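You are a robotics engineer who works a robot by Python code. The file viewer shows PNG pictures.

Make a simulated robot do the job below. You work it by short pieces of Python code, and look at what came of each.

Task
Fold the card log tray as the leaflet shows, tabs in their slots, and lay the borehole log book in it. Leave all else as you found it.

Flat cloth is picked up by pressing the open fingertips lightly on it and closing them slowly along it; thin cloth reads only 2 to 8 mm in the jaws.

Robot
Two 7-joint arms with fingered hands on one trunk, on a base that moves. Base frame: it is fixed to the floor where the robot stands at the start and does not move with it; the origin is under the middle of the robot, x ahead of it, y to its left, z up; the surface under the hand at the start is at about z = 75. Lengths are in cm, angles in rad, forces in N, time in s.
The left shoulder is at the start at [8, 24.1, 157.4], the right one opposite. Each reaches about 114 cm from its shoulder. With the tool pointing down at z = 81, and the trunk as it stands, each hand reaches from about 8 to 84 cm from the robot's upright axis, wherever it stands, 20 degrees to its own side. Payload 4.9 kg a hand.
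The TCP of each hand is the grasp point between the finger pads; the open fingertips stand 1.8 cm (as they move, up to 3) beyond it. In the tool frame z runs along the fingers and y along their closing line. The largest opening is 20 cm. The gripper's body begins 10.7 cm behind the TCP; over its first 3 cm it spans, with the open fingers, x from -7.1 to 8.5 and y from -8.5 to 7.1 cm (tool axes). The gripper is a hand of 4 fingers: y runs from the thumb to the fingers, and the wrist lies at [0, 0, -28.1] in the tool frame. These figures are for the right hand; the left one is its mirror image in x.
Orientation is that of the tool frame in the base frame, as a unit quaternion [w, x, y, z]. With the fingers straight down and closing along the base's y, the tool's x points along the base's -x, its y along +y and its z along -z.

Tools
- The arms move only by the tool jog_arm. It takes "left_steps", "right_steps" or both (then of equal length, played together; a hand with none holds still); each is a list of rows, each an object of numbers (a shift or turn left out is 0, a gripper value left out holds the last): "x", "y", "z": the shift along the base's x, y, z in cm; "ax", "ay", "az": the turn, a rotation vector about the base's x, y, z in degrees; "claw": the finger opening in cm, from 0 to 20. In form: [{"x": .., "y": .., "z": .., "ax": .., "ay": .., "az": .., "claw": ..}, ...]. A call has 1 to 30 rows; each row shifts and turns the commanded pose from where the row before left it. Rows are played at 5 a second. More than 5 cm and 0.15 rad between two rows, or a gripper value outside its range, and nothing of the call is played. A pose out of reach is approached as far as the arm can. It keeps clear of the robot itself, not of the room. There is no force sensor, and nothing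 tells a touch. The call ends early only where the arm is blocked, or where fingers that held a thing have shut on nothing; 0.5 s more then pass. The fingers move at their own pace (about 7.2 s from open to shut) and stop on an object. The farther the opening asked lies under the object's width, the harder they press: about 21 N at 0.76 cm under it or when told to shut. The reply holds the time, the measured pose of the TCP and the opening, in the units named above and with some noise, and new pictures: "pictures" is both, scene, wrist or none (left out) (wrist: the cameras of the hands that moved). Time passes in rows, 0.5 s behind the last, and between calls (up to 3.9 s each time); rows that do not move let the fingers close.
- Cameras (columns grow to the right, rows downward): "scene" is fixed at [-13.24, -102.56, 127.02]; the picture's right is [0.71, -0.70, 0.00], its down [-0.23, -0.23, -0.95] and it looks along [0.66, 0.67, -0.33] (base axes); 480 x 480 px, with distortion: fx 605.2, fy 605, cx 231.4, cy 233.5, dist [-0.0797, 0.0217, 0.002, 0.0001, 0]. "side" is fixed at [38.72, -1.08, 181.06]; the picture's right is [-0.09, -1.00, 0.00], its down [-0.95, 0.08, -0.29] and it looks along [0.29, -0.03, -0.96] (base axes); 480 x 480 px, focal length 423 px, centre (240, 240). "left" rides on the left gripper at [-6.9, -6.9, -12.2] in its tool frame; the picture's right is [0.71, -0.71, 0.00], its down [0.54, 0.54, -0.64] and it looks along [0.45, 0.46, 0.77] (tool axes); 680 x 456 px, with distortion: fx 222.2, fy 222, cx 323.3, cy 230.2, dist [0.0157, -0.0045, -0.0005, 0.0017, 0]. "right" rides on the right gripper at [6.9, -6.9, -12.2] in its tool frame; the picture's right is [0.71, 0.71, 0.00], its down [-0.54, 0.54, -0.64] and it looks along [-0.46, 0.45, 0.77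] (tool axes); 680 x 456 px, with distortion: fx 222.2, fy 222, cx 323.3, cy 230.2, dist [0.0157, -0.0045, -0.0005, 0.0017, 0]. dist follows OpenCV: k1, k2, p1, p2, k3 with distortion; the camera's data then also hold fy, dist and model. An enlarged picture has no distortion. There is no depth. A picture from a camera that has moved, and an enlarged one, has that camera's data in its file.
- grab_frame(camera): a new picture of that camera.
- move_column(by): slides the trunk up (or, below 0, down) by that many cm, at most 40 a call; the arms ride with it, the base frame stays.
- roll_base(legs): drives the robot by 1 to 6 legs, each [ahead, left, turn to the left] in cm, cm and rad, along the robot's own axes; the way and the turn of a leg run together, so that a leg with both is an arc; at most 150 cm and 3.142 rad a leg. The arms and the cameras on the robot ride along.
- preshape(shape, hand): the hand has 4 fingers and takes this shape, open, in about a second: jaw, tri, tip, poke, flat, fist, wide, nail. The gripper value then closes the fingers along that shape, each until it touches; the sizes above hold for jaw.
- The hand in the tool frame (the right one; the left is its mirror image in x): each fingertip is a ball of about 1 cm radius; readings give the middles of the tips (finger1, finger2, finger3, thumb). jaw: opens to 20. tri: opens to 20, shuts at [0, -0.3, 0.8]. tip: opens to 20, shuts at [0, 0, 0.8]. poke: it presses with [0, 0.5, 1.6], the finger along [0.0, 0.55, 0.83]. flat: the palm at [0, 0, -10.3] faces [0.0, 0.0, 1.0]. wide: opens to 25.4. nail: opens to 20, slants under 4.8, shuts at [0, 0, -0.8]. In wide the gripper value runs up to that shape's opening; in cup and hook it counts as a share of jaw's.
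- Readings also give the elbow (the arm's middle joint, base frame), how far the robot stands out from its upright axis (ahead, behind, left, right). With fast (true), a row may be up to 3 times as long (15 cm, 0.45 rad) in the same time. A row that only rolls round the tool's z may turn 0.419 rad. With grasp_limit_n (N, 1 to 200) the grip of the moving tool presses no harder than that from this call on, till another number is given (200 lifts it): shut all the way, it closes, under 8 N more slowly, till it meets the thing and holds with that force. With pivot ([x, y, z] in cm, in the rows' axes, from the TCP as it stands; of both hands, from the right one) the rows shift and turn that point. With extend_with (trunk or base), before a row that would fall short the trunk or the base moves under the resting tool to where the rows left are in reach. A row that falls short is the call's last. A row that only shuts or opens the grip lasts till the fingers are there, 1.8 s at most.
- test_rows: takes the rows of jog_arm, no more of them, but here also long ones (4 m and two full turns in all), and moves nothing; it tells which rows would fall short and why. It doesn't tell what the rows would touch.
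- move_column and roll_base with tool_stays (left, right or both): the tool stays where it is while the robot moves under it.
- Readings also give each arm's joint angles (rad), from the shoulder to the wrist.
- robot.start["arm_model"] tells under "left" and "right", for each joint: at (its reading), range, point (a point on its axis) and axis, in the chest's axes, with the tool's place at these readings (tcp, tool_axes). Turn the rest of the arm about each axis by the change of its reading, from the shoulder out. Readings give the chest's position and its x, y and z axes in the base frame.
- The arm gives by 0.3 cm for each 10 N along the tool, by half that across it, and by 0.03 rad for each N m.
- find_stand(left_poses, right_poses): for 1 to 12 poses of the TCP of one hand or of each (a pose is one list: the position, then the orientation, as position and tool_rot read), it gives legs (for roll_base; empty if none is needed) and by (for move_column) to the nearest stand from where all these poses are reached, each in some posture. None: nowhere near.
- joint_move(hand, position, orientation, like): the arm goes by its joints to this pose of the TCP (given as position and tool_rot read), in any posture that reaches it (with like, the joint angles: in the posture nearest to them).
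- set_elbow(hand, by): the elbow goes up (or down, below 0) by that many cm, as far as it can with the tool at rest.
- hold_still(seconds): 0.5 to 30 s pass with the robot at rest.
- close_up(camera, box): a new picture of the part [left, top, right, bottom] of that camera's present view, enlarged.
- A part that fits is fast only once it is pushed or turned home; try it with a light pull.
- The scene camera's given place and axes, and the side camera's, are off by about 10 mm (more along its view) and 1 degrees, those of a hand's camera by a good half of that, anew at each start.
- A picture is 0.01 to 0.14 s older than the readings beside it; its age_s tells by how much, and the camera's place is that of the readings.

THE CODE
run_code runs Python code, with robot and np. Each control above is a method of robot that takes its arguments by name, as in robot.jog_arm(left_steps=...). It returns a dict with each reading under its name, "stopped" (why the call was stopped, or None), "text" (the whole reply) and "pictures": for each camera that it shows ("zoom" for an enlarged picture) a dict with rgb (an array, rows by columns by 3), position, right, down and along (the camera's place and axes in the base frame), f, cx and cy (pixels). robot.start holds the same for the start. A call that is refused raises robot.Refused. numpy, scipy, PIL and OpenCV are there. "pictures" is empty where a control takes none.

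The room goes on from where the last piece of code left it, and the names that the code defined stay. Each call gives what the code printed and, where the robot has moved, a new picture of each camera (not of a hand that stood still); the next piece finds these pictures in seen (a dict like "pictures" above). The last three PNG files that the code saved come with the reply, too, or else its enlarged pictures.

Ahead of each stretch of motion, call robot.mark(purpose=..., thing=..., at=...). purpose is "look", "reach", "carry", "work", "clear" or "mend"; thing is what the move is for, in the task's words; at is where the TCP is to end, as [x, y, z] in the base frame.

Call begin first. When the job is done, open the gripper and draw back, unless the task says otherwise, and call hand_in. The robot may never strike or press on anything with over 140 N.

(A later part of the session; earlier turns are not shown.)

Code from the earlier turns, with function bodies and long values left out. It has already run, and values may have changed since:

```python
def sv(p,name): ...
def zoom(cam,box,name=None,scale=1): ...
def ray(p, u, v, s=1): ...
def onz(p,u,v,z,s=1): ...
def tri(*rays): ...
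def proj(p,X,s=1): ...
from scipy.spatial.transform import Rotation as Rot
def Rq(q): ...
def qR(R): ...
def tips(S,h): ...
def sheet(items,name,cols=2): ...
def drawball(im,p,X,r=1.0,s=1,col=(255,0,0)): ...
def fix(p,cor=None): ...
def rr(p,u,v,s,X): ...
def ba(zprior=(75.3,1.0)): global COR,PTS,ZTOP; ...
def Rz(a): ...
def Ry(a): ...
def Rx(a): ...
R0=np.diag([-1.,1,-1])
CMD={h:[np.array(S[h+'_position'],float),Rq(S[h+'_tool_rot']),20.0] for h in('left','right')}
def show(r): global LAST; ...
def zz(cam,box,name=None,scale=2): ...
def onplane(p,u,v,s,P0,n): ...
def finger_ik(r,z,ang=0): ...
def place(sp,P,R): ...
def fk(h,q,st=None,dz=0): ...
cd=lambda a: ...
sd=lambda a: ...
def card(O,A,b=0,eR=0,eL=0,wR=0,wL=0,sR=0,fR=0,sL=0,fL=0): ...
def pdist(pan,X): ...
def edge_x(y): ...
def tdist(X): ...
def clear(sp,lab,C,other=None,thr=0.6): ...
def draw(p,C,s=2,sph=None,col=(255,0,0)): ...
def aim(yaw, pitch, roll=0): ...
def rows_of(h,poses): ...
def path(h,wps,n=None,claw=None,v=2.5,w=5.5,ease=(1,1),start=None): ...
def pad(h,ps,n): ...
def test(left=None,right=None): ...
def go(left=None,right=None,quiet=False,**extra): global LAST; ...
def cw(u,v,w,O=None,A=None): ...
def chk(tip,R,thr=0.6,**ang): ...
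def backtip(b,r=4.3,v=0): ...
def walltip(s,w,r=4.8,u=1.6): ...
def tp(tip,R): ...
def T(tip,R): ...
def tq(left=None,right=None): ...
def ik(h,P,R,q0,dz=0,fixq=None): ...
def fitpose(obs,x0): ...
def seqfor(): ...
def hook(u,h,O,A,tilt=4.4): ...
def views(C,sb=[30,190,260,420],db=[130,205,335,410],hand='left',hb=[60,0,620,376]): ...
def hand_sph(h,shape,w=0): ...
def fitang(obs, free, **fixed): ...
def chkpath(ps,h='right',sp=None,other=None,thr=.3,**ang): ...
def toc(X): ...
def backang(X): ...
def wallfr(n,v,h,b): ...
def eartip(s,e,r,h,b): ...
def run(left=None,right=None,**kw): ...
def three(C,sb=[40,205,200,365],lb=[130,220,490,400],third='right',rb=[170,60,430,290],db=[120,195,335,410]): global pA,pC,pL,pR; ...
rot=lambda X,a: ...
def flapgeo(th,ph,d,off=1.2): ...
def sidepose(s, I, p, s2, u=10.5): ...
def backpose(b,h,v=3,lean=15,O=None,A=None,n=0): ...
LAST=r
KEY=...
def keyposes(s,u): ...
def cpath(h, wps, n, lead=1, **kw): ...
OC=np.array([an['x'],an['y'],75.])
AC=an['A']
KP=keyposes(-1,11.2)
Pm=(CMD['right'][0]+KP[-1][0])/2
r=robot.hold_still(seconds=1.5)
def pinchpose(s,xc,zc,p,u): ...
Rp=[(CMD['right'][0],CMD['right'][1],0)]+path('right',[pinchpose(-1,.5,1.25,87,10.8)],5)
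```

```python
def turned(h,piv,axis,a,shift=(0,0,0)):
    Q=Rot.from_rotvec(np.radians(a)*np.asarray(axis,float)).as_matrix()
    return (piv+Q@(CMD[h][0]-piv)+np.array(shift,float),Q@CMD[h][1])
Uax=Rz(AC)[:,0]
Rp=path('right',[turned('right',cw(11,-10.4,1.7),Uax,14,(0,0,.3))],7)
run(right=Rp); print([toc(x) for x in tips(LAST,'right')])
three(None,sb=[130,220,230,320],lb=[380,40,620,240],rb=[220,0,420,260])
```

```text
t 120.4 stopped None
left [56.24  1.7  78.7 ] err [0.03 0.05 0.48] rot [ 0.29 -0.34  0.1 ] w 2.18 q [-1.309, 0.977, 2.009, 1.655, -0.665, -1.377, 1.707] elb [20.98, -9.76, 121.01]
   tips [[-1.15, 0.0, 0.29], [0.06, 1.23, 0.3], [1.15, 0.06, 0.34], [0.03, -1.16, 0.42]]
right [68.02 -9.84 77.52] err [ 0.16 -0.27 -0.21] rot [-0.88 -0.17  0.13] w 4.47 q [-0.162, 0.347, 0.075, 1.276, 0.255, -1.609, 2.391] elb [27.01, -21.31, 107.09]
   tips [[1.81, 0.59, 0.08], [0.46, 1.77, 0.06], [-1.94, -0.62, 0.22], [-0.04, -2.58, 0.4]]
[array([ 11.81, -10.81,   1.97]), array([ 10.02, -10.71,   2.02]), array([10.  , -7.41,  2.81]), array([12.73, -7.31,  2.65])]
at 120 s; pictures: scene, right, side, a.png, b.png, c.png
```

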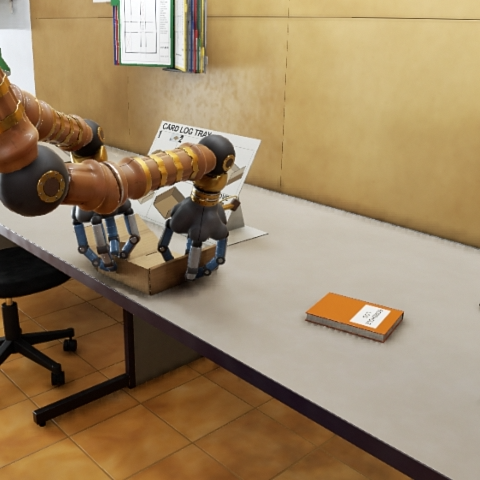

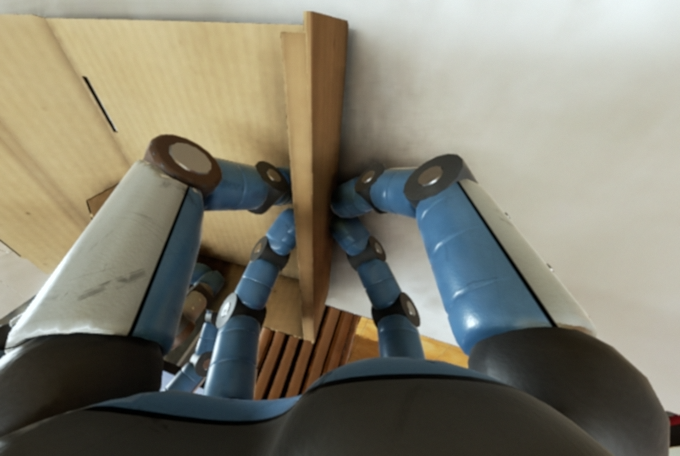

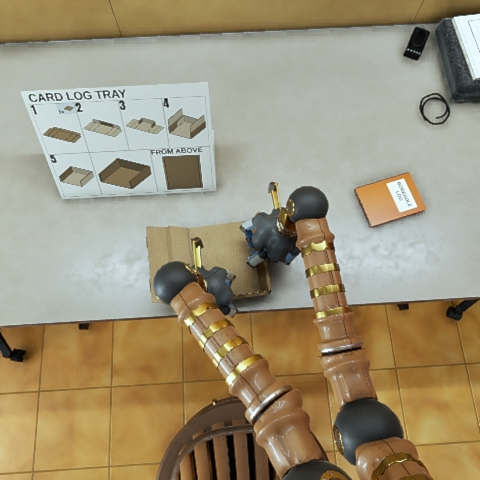

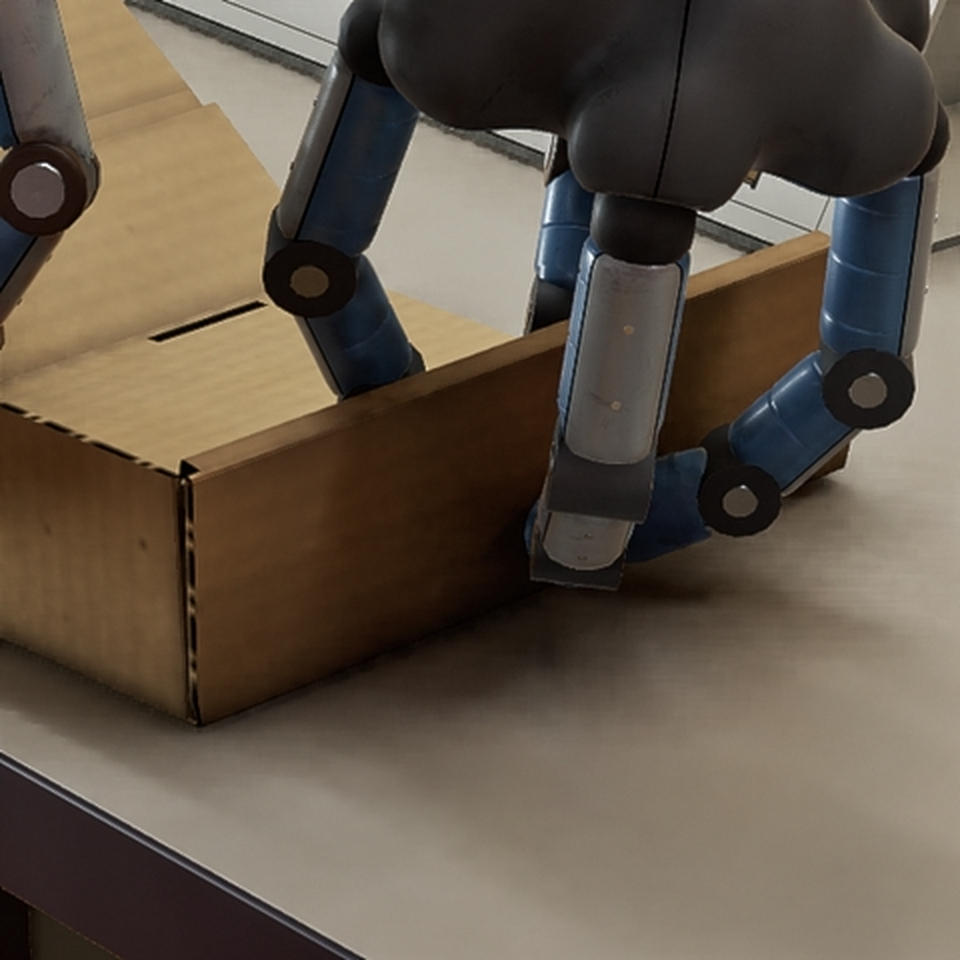

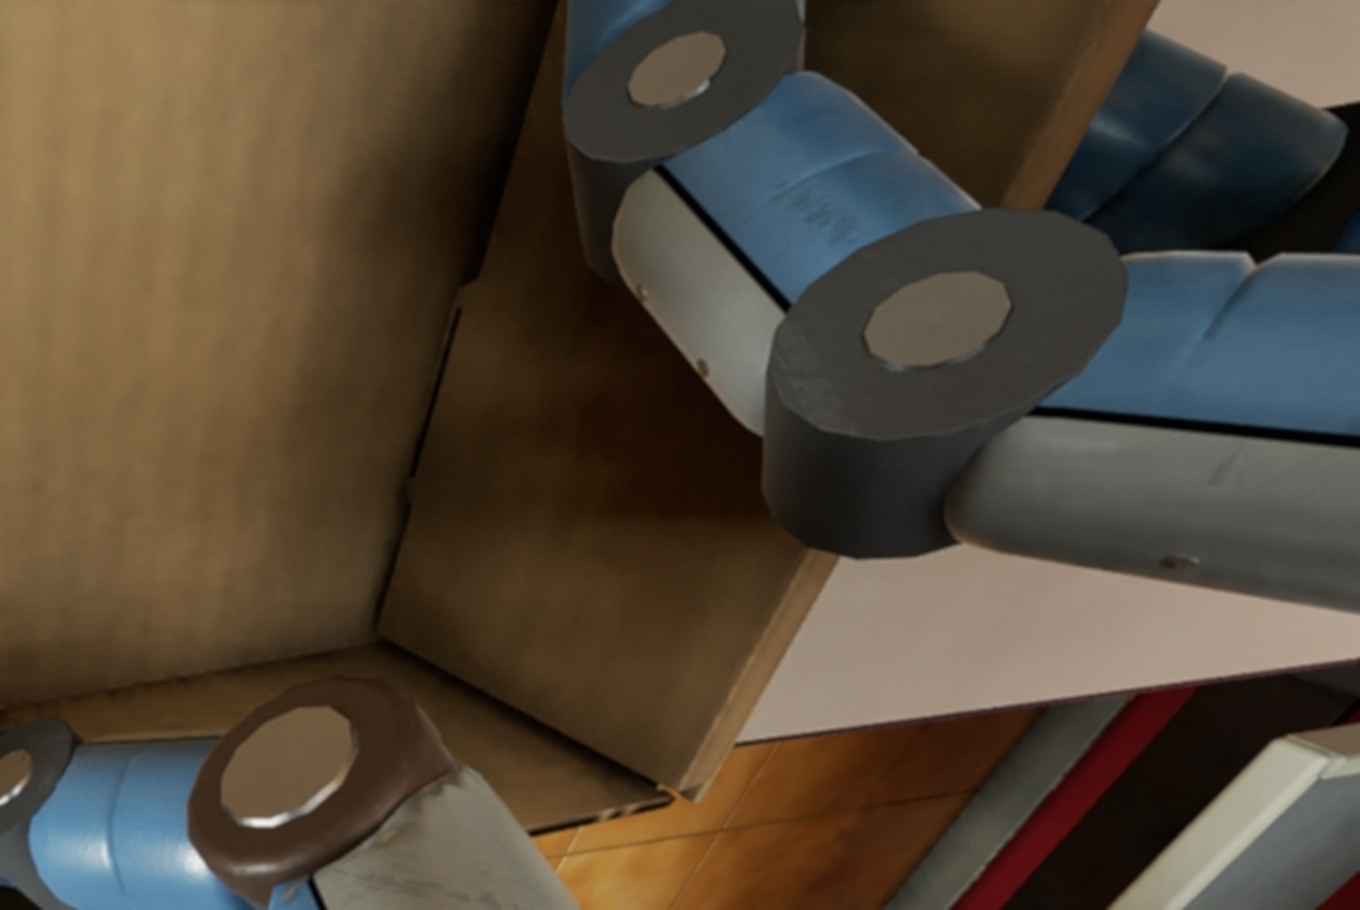

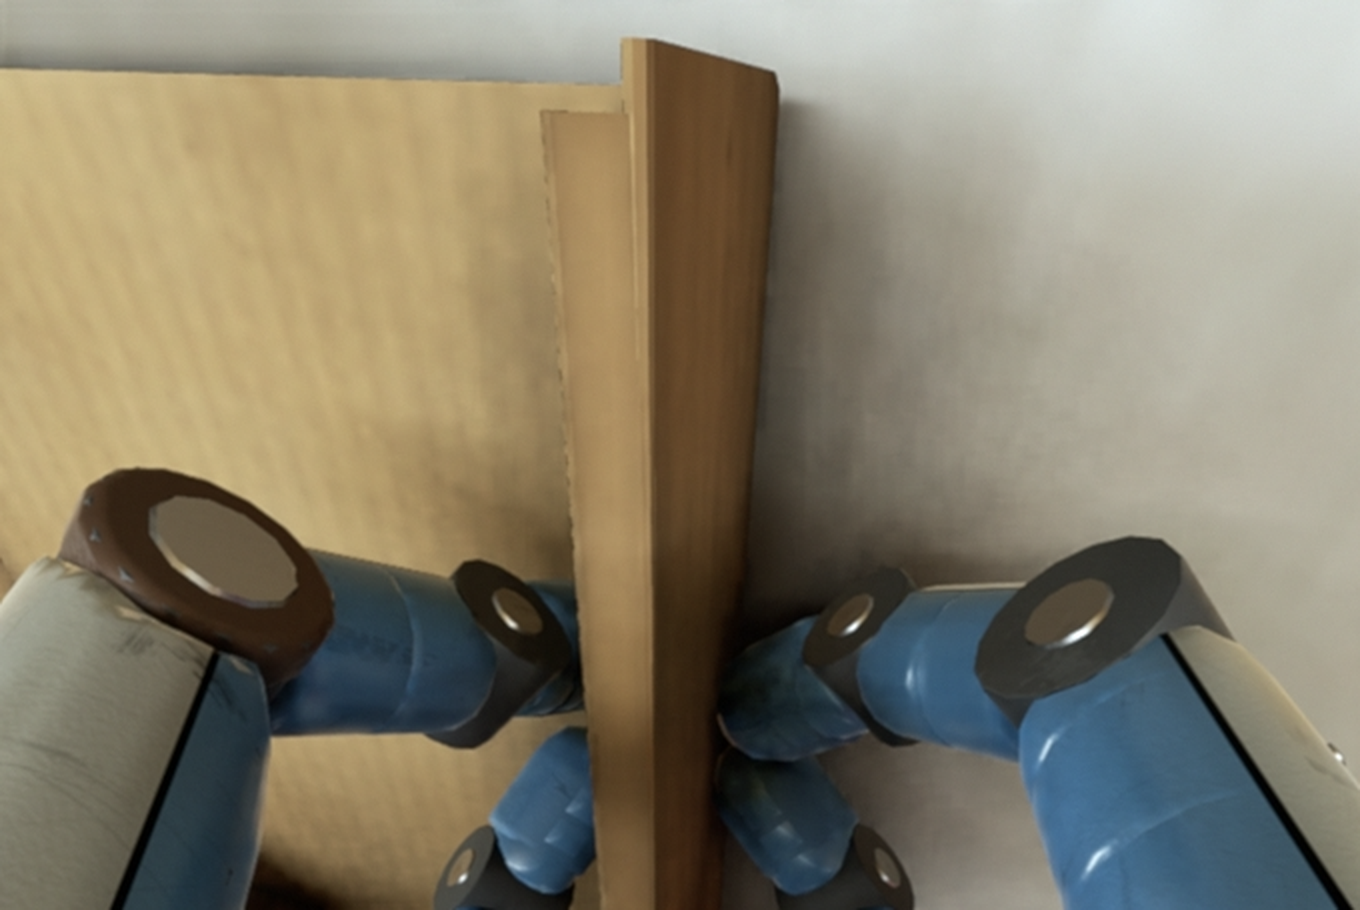

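```python
Rp=[(CMD['right'][0]-[0,0,.1],CMD['right'][1],7.0)]
Rp+=path('right',[pinchpose(-1,.55,2.2,80,10.8)],4,start=Rp[-1])
robot.mark(purpose='mend',thing='card log tray: right inner flap, new grip',at=pinchpose(-1,.55,7.8,86,10.5)[0].round(1).tolist())
run(right=Rp); print([toc(x) for x in tips(LAST,'right')])
three(None,sb=[130,220,230,320],lb=[380,40,620,240],rb=[220,0,420,260])
```

```text
t 121.9 stopped None
left [56.27  1.69 78.71] err [0.06 0.04 0.49] rot [ 0.29 -0.34  0.1 ] w 2.21 q [-1.307, 0.977, 2.007, 1.651, -0.665, -1.377, 1.709] elb [20.98, -9.76, 121.01]
   tips [[-1.15, 0.0, 0.29], [0.06, 1.23, 0.3], [1.15, 0.06, 0.34], [-0.02, -1.17, 0.34]]
right [67.89 -9.67 77.89] err [ 0.03 -0.19 -0.1 ] rot [ 0.13 -0.16 -0.1 ] w 6.73 q [-0.19, 0.347, 0.042, 1.299, 0.161, -1.623, 2.456] elb [26.94, -20.42, 106.69]
   tips [[3.47, -0.04, 0.44], [0.01, 3.46, 0.5], [-3.94, -0.13, 0.6], [0.06, -3.9, 0.62]]
[array([ 13.3 , -11.34,   2.04]), array([  8.38, -11.35,   1.96]), array([ 8.13, -6.08,  2.8 ]), array([13.63, -6.25,  2.76])]
at 122 s; pictures: scene, right, side, a.png, b.png, c.png
```

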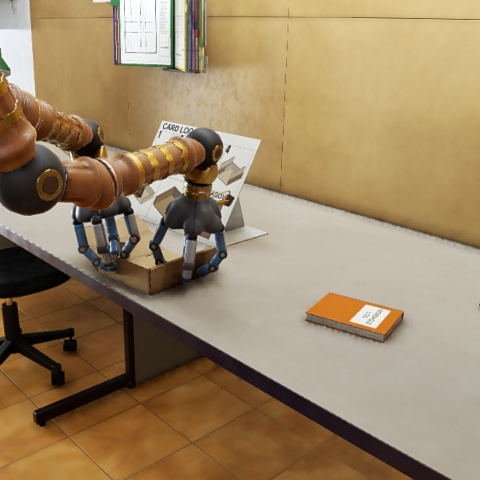

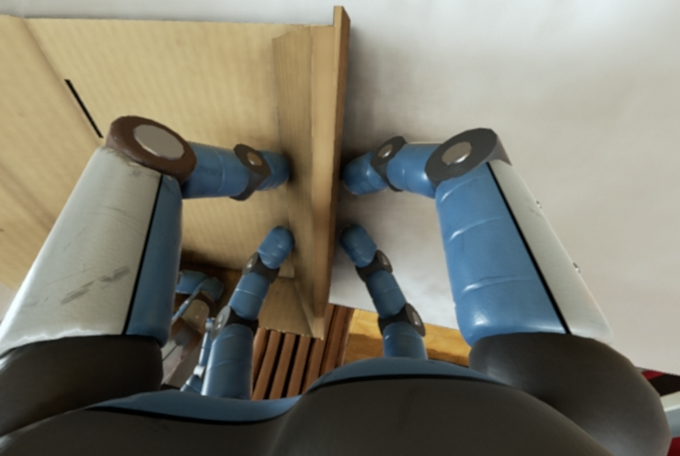

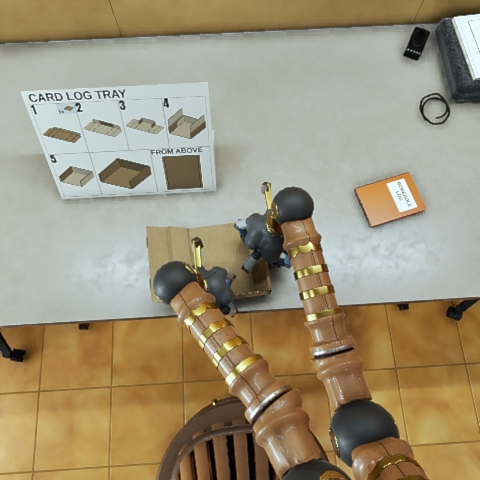

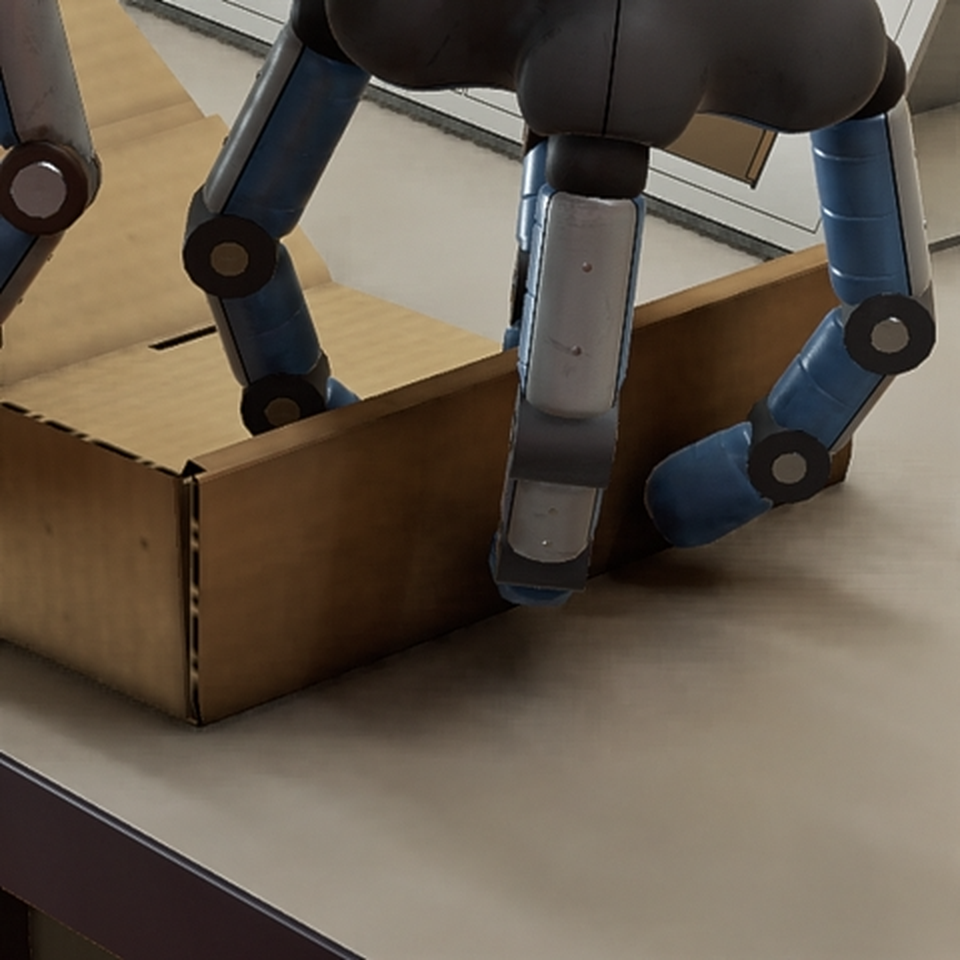

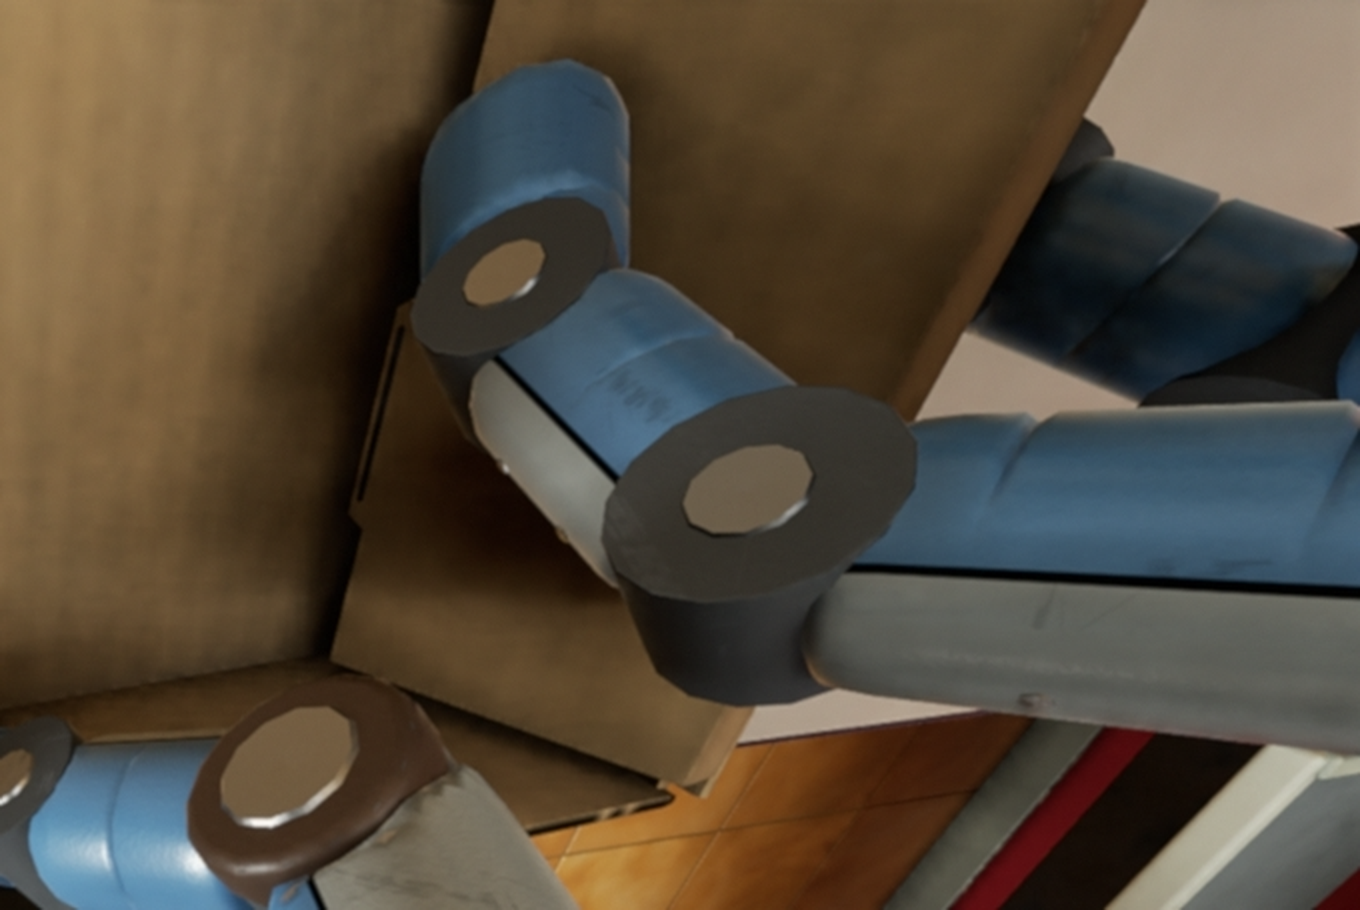

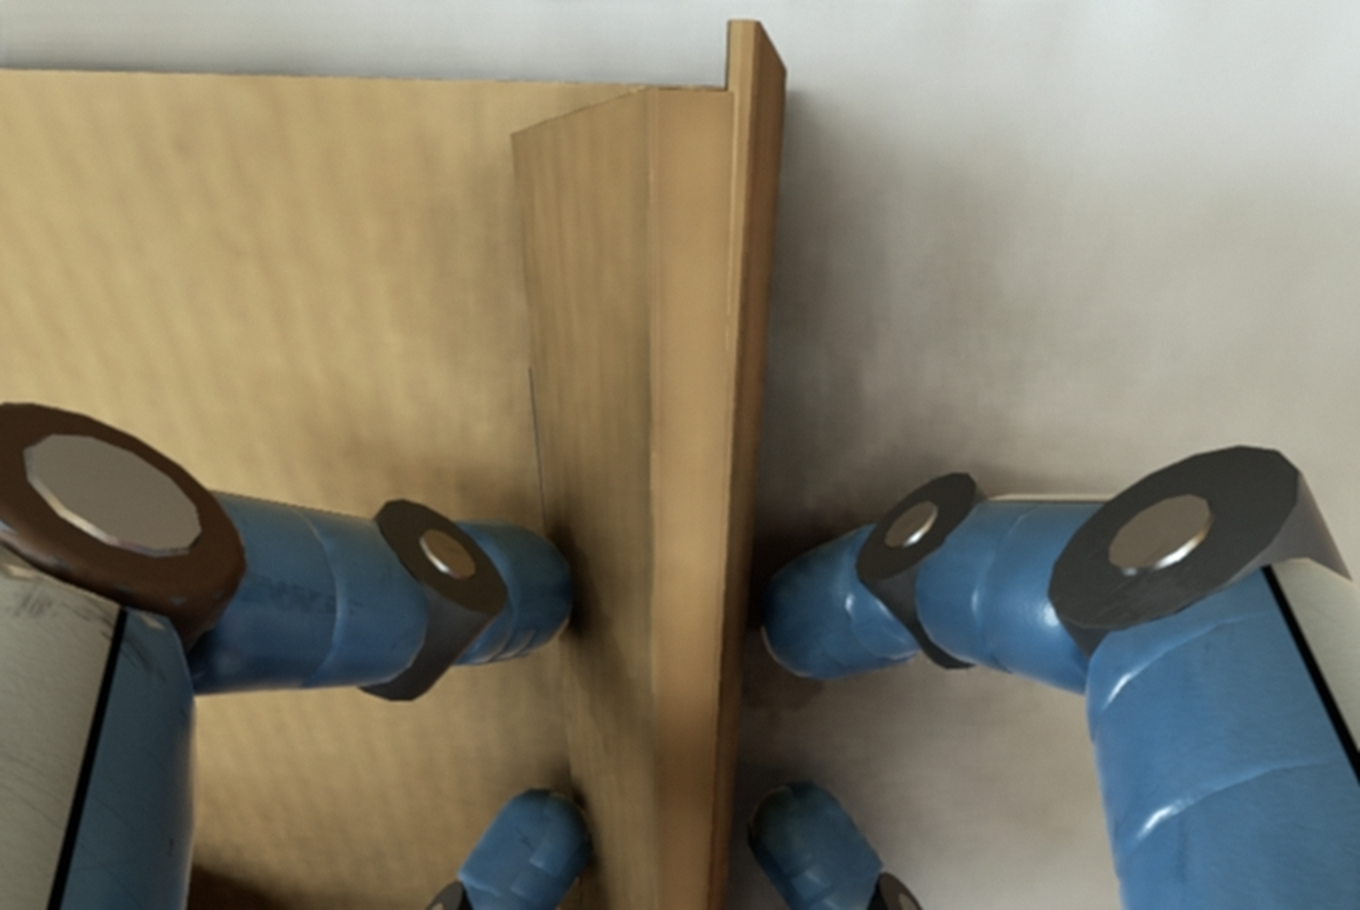

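```python
Rp=path('right',[pinchpose(-1,.35,1.35,88,10.6)],4)
Rp+=[(Rp[-1][0],Rp[-1][1],0)]
Rp+=path('right',[pinchpose(-1,-.1,1.2,88,10.6)],4,start=Rp[-1])
robot.mark(purpose='work',thing='card log tray: right tabs into their slots',at=Rp[-1][0].round(1).tolist())
run(right=Rp); print([toc(x) for x in tips(LAST,'right')])
three(None,sb=[130,220,230,320],lb=[380,40,620,240],rb=[220,0,420,260])
```

```text
t 124.6 stopped None
left [56.29  1.66 78.71] err [0.08 0.01 0.49] rot [ 0.1  -0.17  0.07] w 2.15 q [-1.307, 0.977, 2.007, 1.651, -0.665, -1.377, 1.709] elb [20.98, -9.76, 121.01]
   tips [[-1.15, 0.0, 0.29], [0.06, 1.23, 0.3], [1.15, 0.06, 0.34], [-0.03, -1.21, 0.28]]
right [67.82 -9.94 77.09] err [0.13 0.09 0.09] rot [0.08 0.19 0.08] w 4.99 q [-0.216, 0.358, -0.002, 1.271, 0.037, -1.62, 2.51] elb [27.19, -19.87, 107.09]
   tips [[1.98, 0.05, 0.16], [0.11, 1.99, 0.13], [-2.76, -0.21, 0.37], [0.07, -2.7, 0.43]]
[array([ 12.1 , -10.72,   1.87]), array([  9.4 , -10.77,   1.91]), array([ 8.93, -7.18,  1.8 ]), array([12.69, -7.41,  1.72])]
at 125 s; pictures: scene, right, side, a.png, b.png, c.png
```

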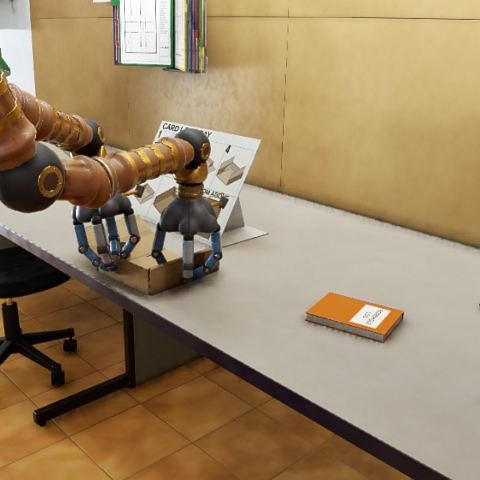

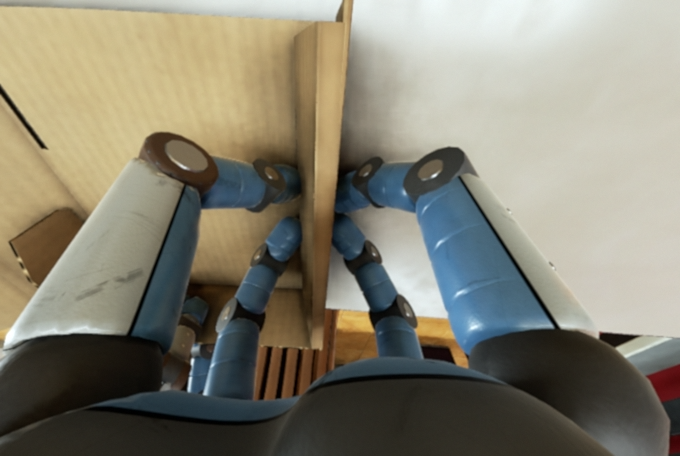

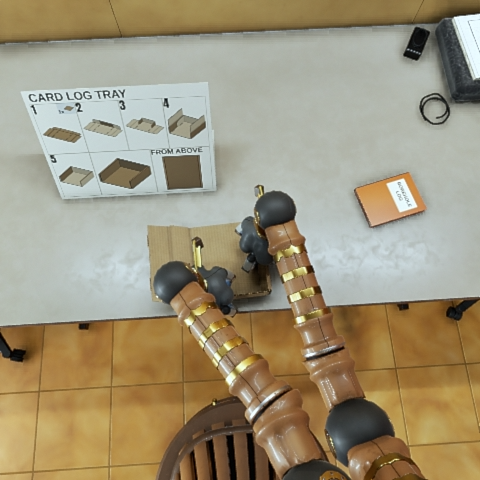

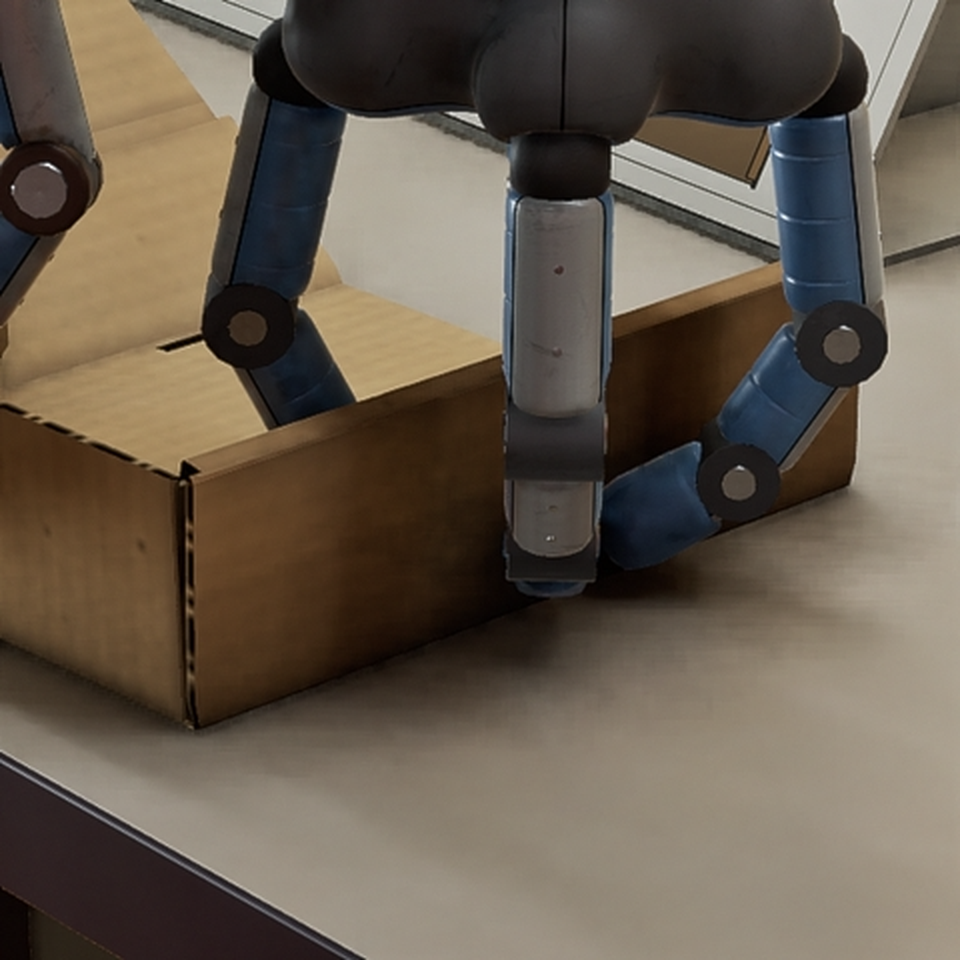

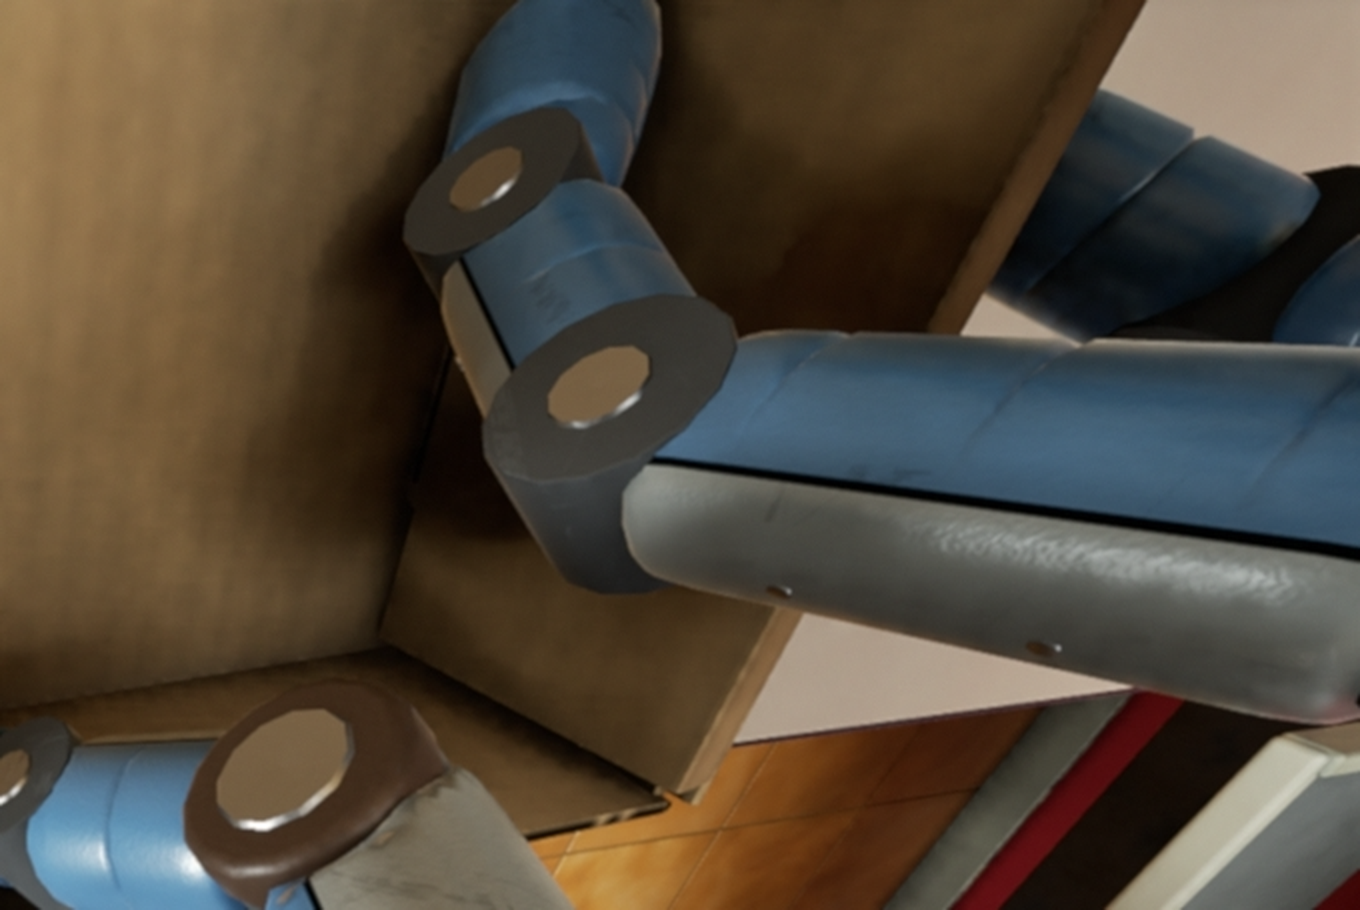

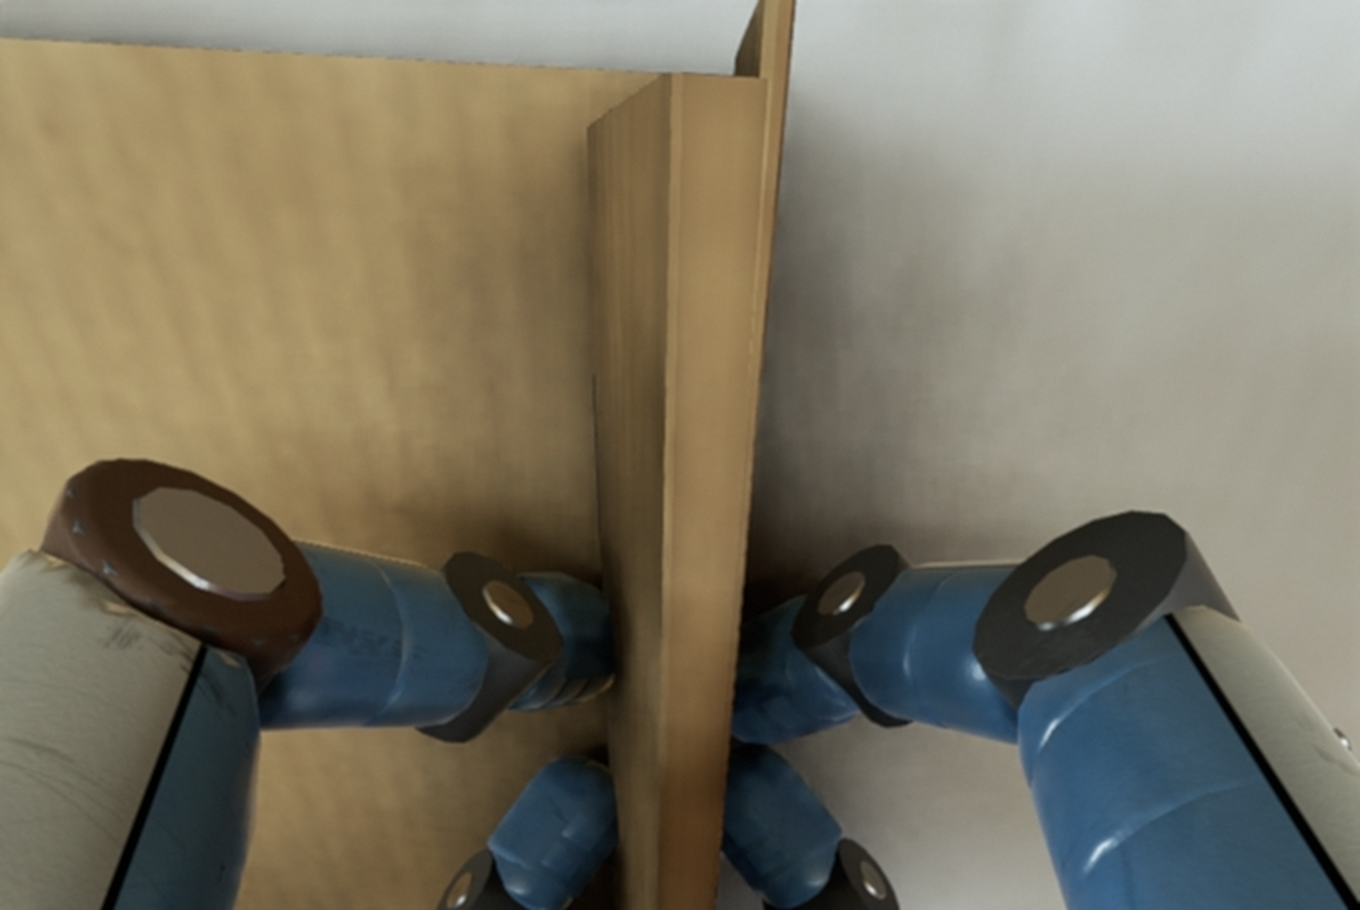

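```python
print(KEY)
print(CMD)
show(LAST)
```

```text
[(35, 0, 4.9, 35, 3.6), (46, 7, 4.5, 32, 3.7), (58, 24, 3.9, 32, 4.3), (69, 48, 3.5, 35, 5.1), (80, 75, 3.5, 44, 5.75), (88, 95, 3.5, 60, 5.9), (90, 115, 3.5, 68, 5.8), (90, 135, 3.5, 74, 5.25), (90, 152, 3.5, 78, 4.55), (90, 166, 3.45, 80, 3.8), (90, 180, 3.4, 82, 2.95)]
{'left': [array([56.21,  1.65, 78.22]), array([[-0.71, -0.7 ,  0.03],
       [-0.69,  0.68, -0.26],
       [ 0.16, -0.21, -0.97]]), 0], 'right': [array([ 67.69, -10.03,  77.  ]), array([[ 0.75, -0.66, -0.  ],
       [-0.66, -0.75,  0.03],
       [-0.02, -0.02, -1.  ]]), 0]}
t 124.6 stopped None
left [56.29  1.66 78.71] err [0.08 0.01 0.49] rot [ 0.1  -0.17  0.07] w 2.15 q [-1.307, 0.977, 2.007, 1.651, -0.665, -1.377, 1.709] elb [20.98, -9.76, 121.01]
   tips [[-1.15, 0.0, 0.29], [0.06, 1.23, 0.3], [1.15, 0.06, 0.34], [-0.03, -1.21, 0.28]]
right [67.82 -9.94 77.09] err [0.13 0.09 0.09] rot [0.08 0.19 0.08] w 4.99 q [-0.216, 0.358, -0.002, 1.271, 0.037, -1.62, 2.51] elb [27.19, -19.87, 107.09]
   tips [[1.98, 0.05, 0.16], [0.11, 1.99, 0.13], [-2.76, -0.21, 0.37], [0.07, -2.7, 0.43]]
at 125 s; pictures: none, as the robot has not moved
```

```python
pL=zz('left',[380,40,620,240],'a'); pR=zz('right',[170,60,470,330],'b'); pC=zz('side',[120,195,335,410],'c')
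import os; print(os.getcwd(), os.listdir('.'))
```

```text
Traceback (most recent call last):
  File "code60", line 1, in <module>
    pL=zz('left',[380,40,620,240],'a'); pR=zz('right',[170,60,470,330],'b'); pC=zz('side',[120,195,335,410],'c')
  File "code8", line 17, in zz
    p=zoom(cam,box,name,scale); p['cam']=cam; return p
  File "code2", line 6, in zoom
    im.save(name)
    ~~~~~~~^^^^^^
ValueError: unknown file extension:
at 125 s; pictures: 263_zoom.png
```

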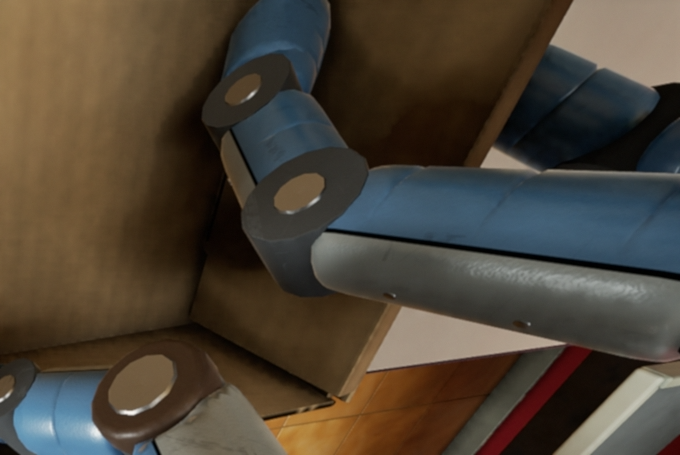

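```python
pL=zz('left',[380,40,620,240],'a.png'); pR=zz('right',[170,60,470,330],'b.png'); pC=zz('side',[120,195,335,410],'c.png')
```

```text
at 125 s; pictures: a.png, b.png, c.png
```

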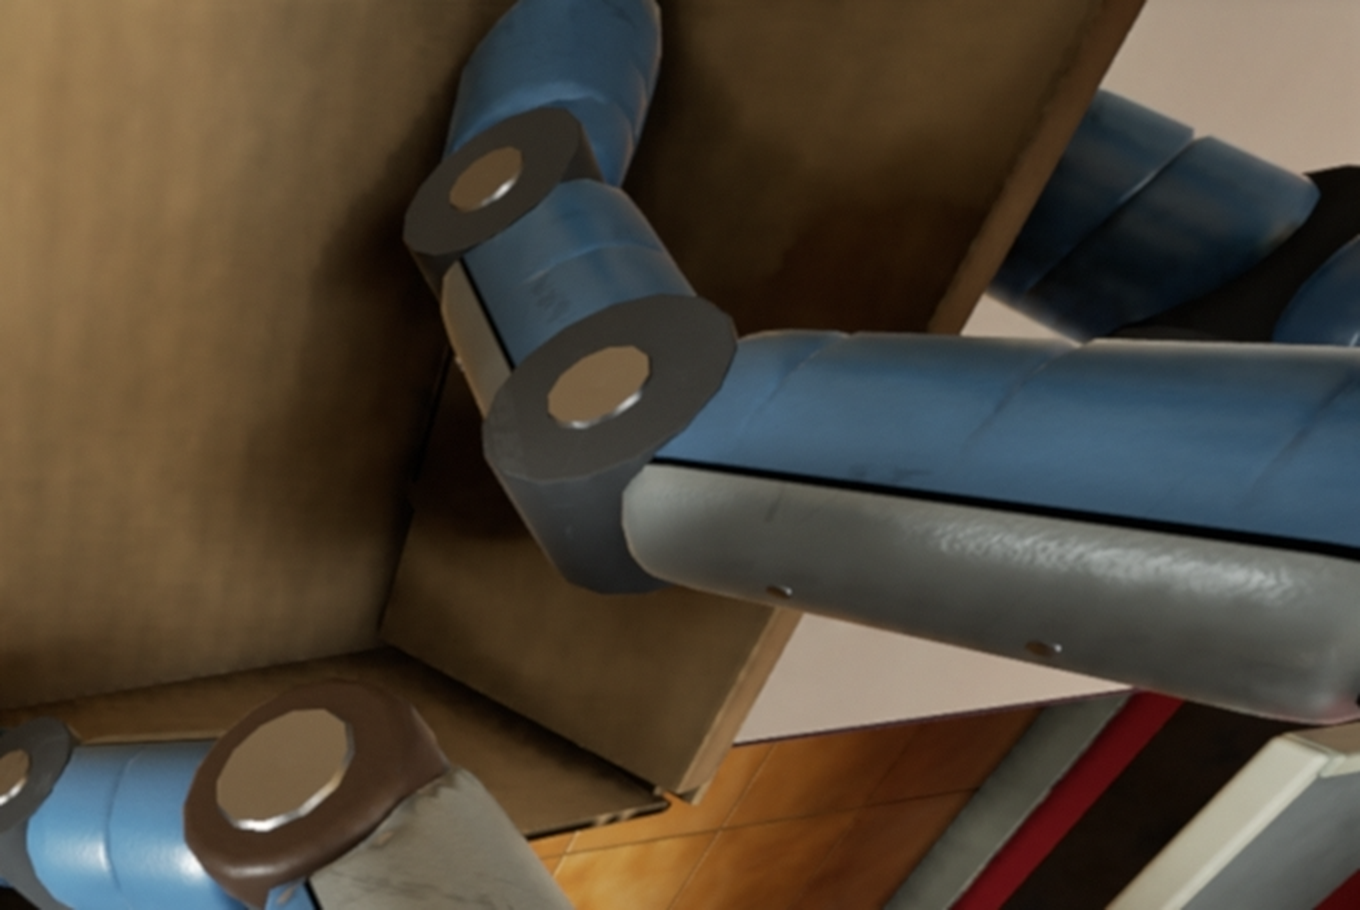

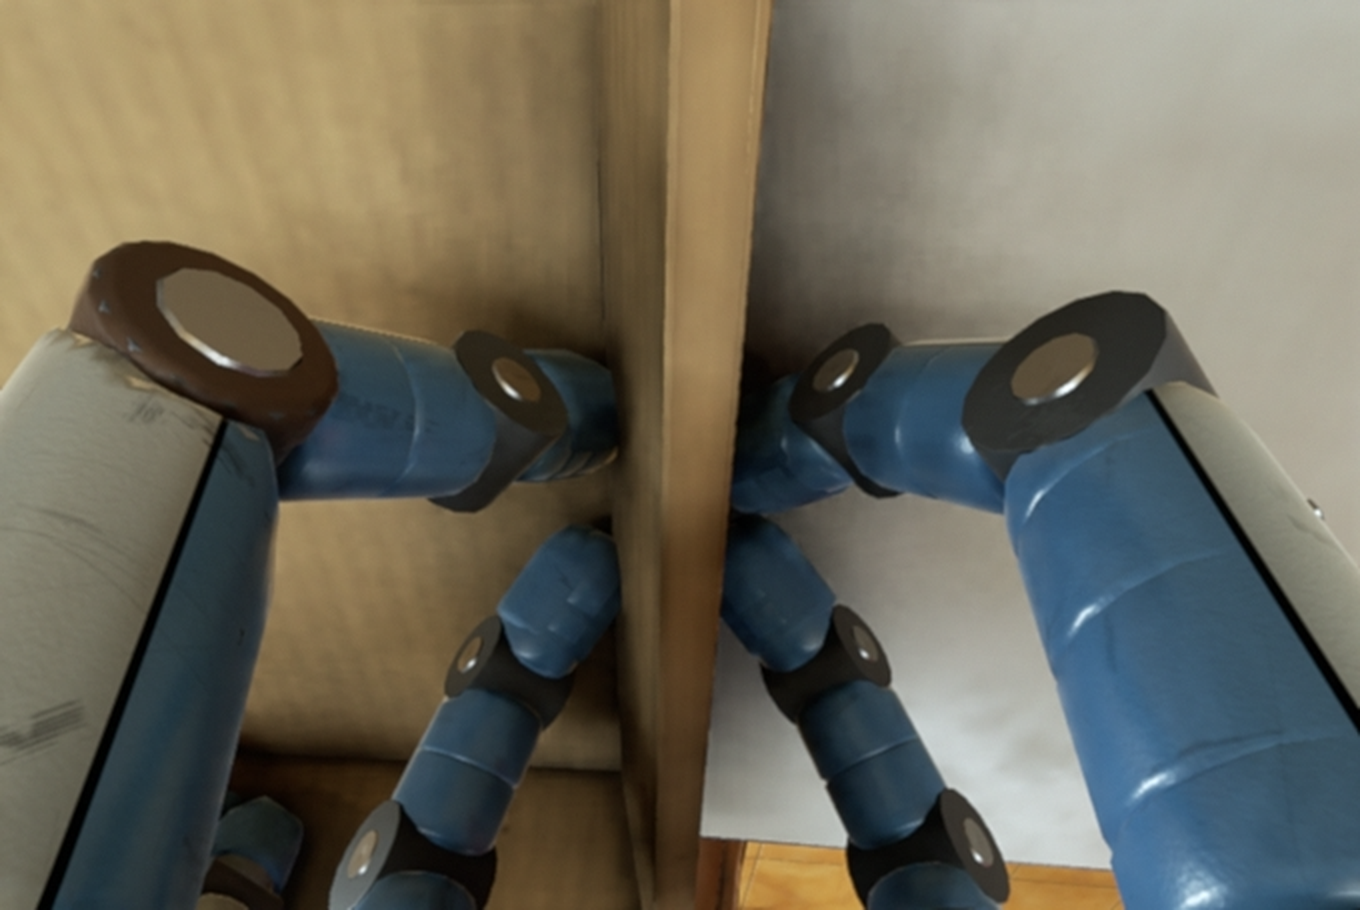

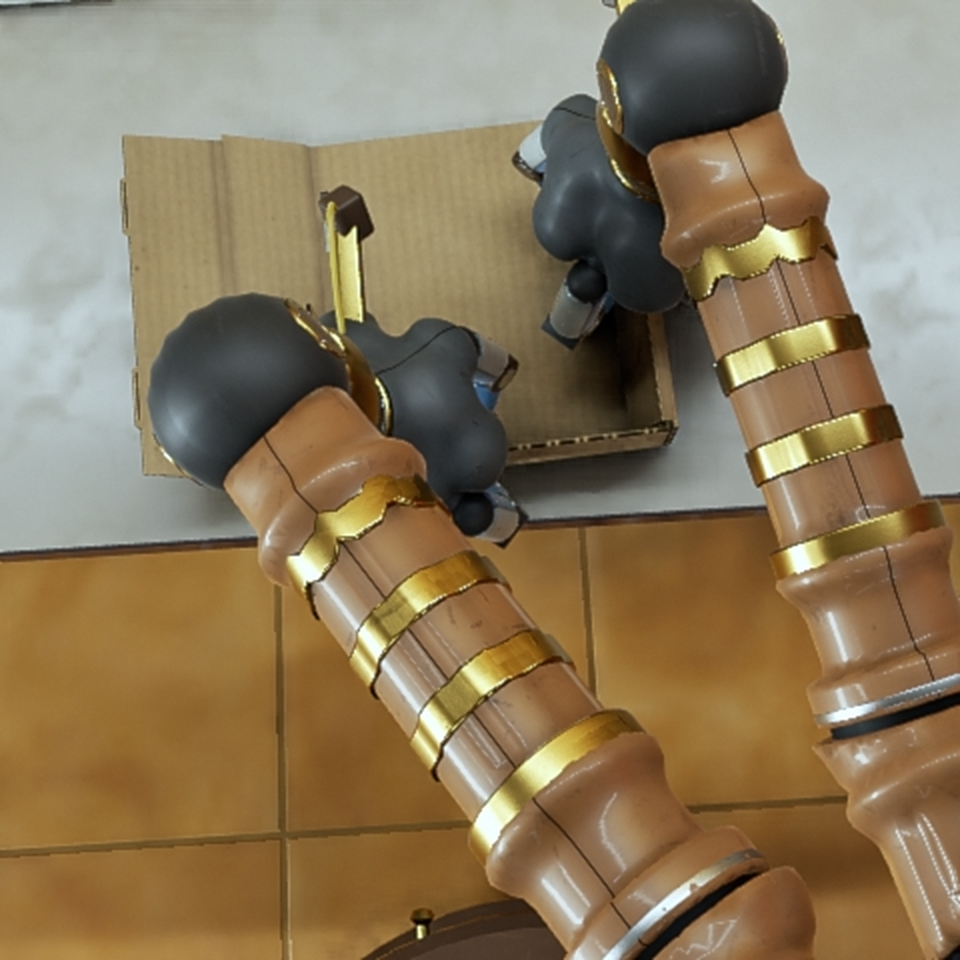

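```python
q=fix(pR); print('R cam',toc(q['position']))
for nm,(a,b,z) in dict(tab_a=(598,160,75.3),tab_b=(605,320,75.3),foot_near=(621,770,75.3),st_in_far=(668,0,81.2),st_out_far=(771,0,81.2),st_in_near=(656,905,81.2),st_out_near=(697,905,81.2),back_a=(260,752,75.3),back_b=(610,771,75.3)).items():
    print(nm,toc(onz(q,a,b,z,2)))
q=fix(pL); print('L cam',toc(q['position']))
for nm,(a,b,z) in dict(tab_a=(450,350,75.3),tab_b=(410,490,75.3),corner=(381,640,75.55),top_in_near=(680,793,81.1),top_in_far=(1105,0,81.1),top_out_near=(697,800,81.2),top_out_far=(1143,0,81.2),back_a=(0,712,75.3),back_b=(370,650,75.3)).items():
    print(nm,toc(onz(q,a,b,z,2)))
print([toc(t) for t in tips(LAST,'right')])
pA=zz('scene',[40,205,200,365],'a.png'); pL2=zz('left',[410,90,510,190],'b.png'); pR2=zz('right',[230,0,410,160],'c.png')
```

```text
R cam [19.26 -9.95 13.83]
tab_a [16.49 -8.04  0.3 ]
tab_b [13.86 -7.99  0.3 ]
foot_near [-0.06 -7.58  0.3 ]
st_in_far [18.87 -9.52  6.2 ]
st_out_far [ 18.88 -10.35   6.2 ]
st_in_near [ 3.6  -9.11  6.2 ]
st_out_near [ 3.66 -9.98  6.2 ]
back_a [0.28 3.35 0.3 ]
back_b [-0.12 -7.24  0.3 ]
L cam [ 9.54  5.58 15.78]
tab_a [ 5.18 -7.8   0.3 ]
tab_b [ 2.92 -7.71  0.3 ]
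corner [ 0.14 -7.69  0.55]
top_in_near [-0.15 -9.05  6.1 ]
top_in_far [ 9.19 -9.36  6.1 ]
top_out_near [-0.28 -9.32  6.2 ]
top_out_far [ 9.17 -9.71  6.2 ]
back_a [ 0.02 -0.06  0.3 ]
back_b [-0.19 -7.71  0.3 ]
[array([ 12.1 , -10.72,   1.87]), array([  9.4 , -10.77,   1.91]), array([ 8.93, -7.18,  1.8 ]), array([12.69, -7.41,  1.72])]
at 125 s; pictures: a.png, b.png, c.png
```

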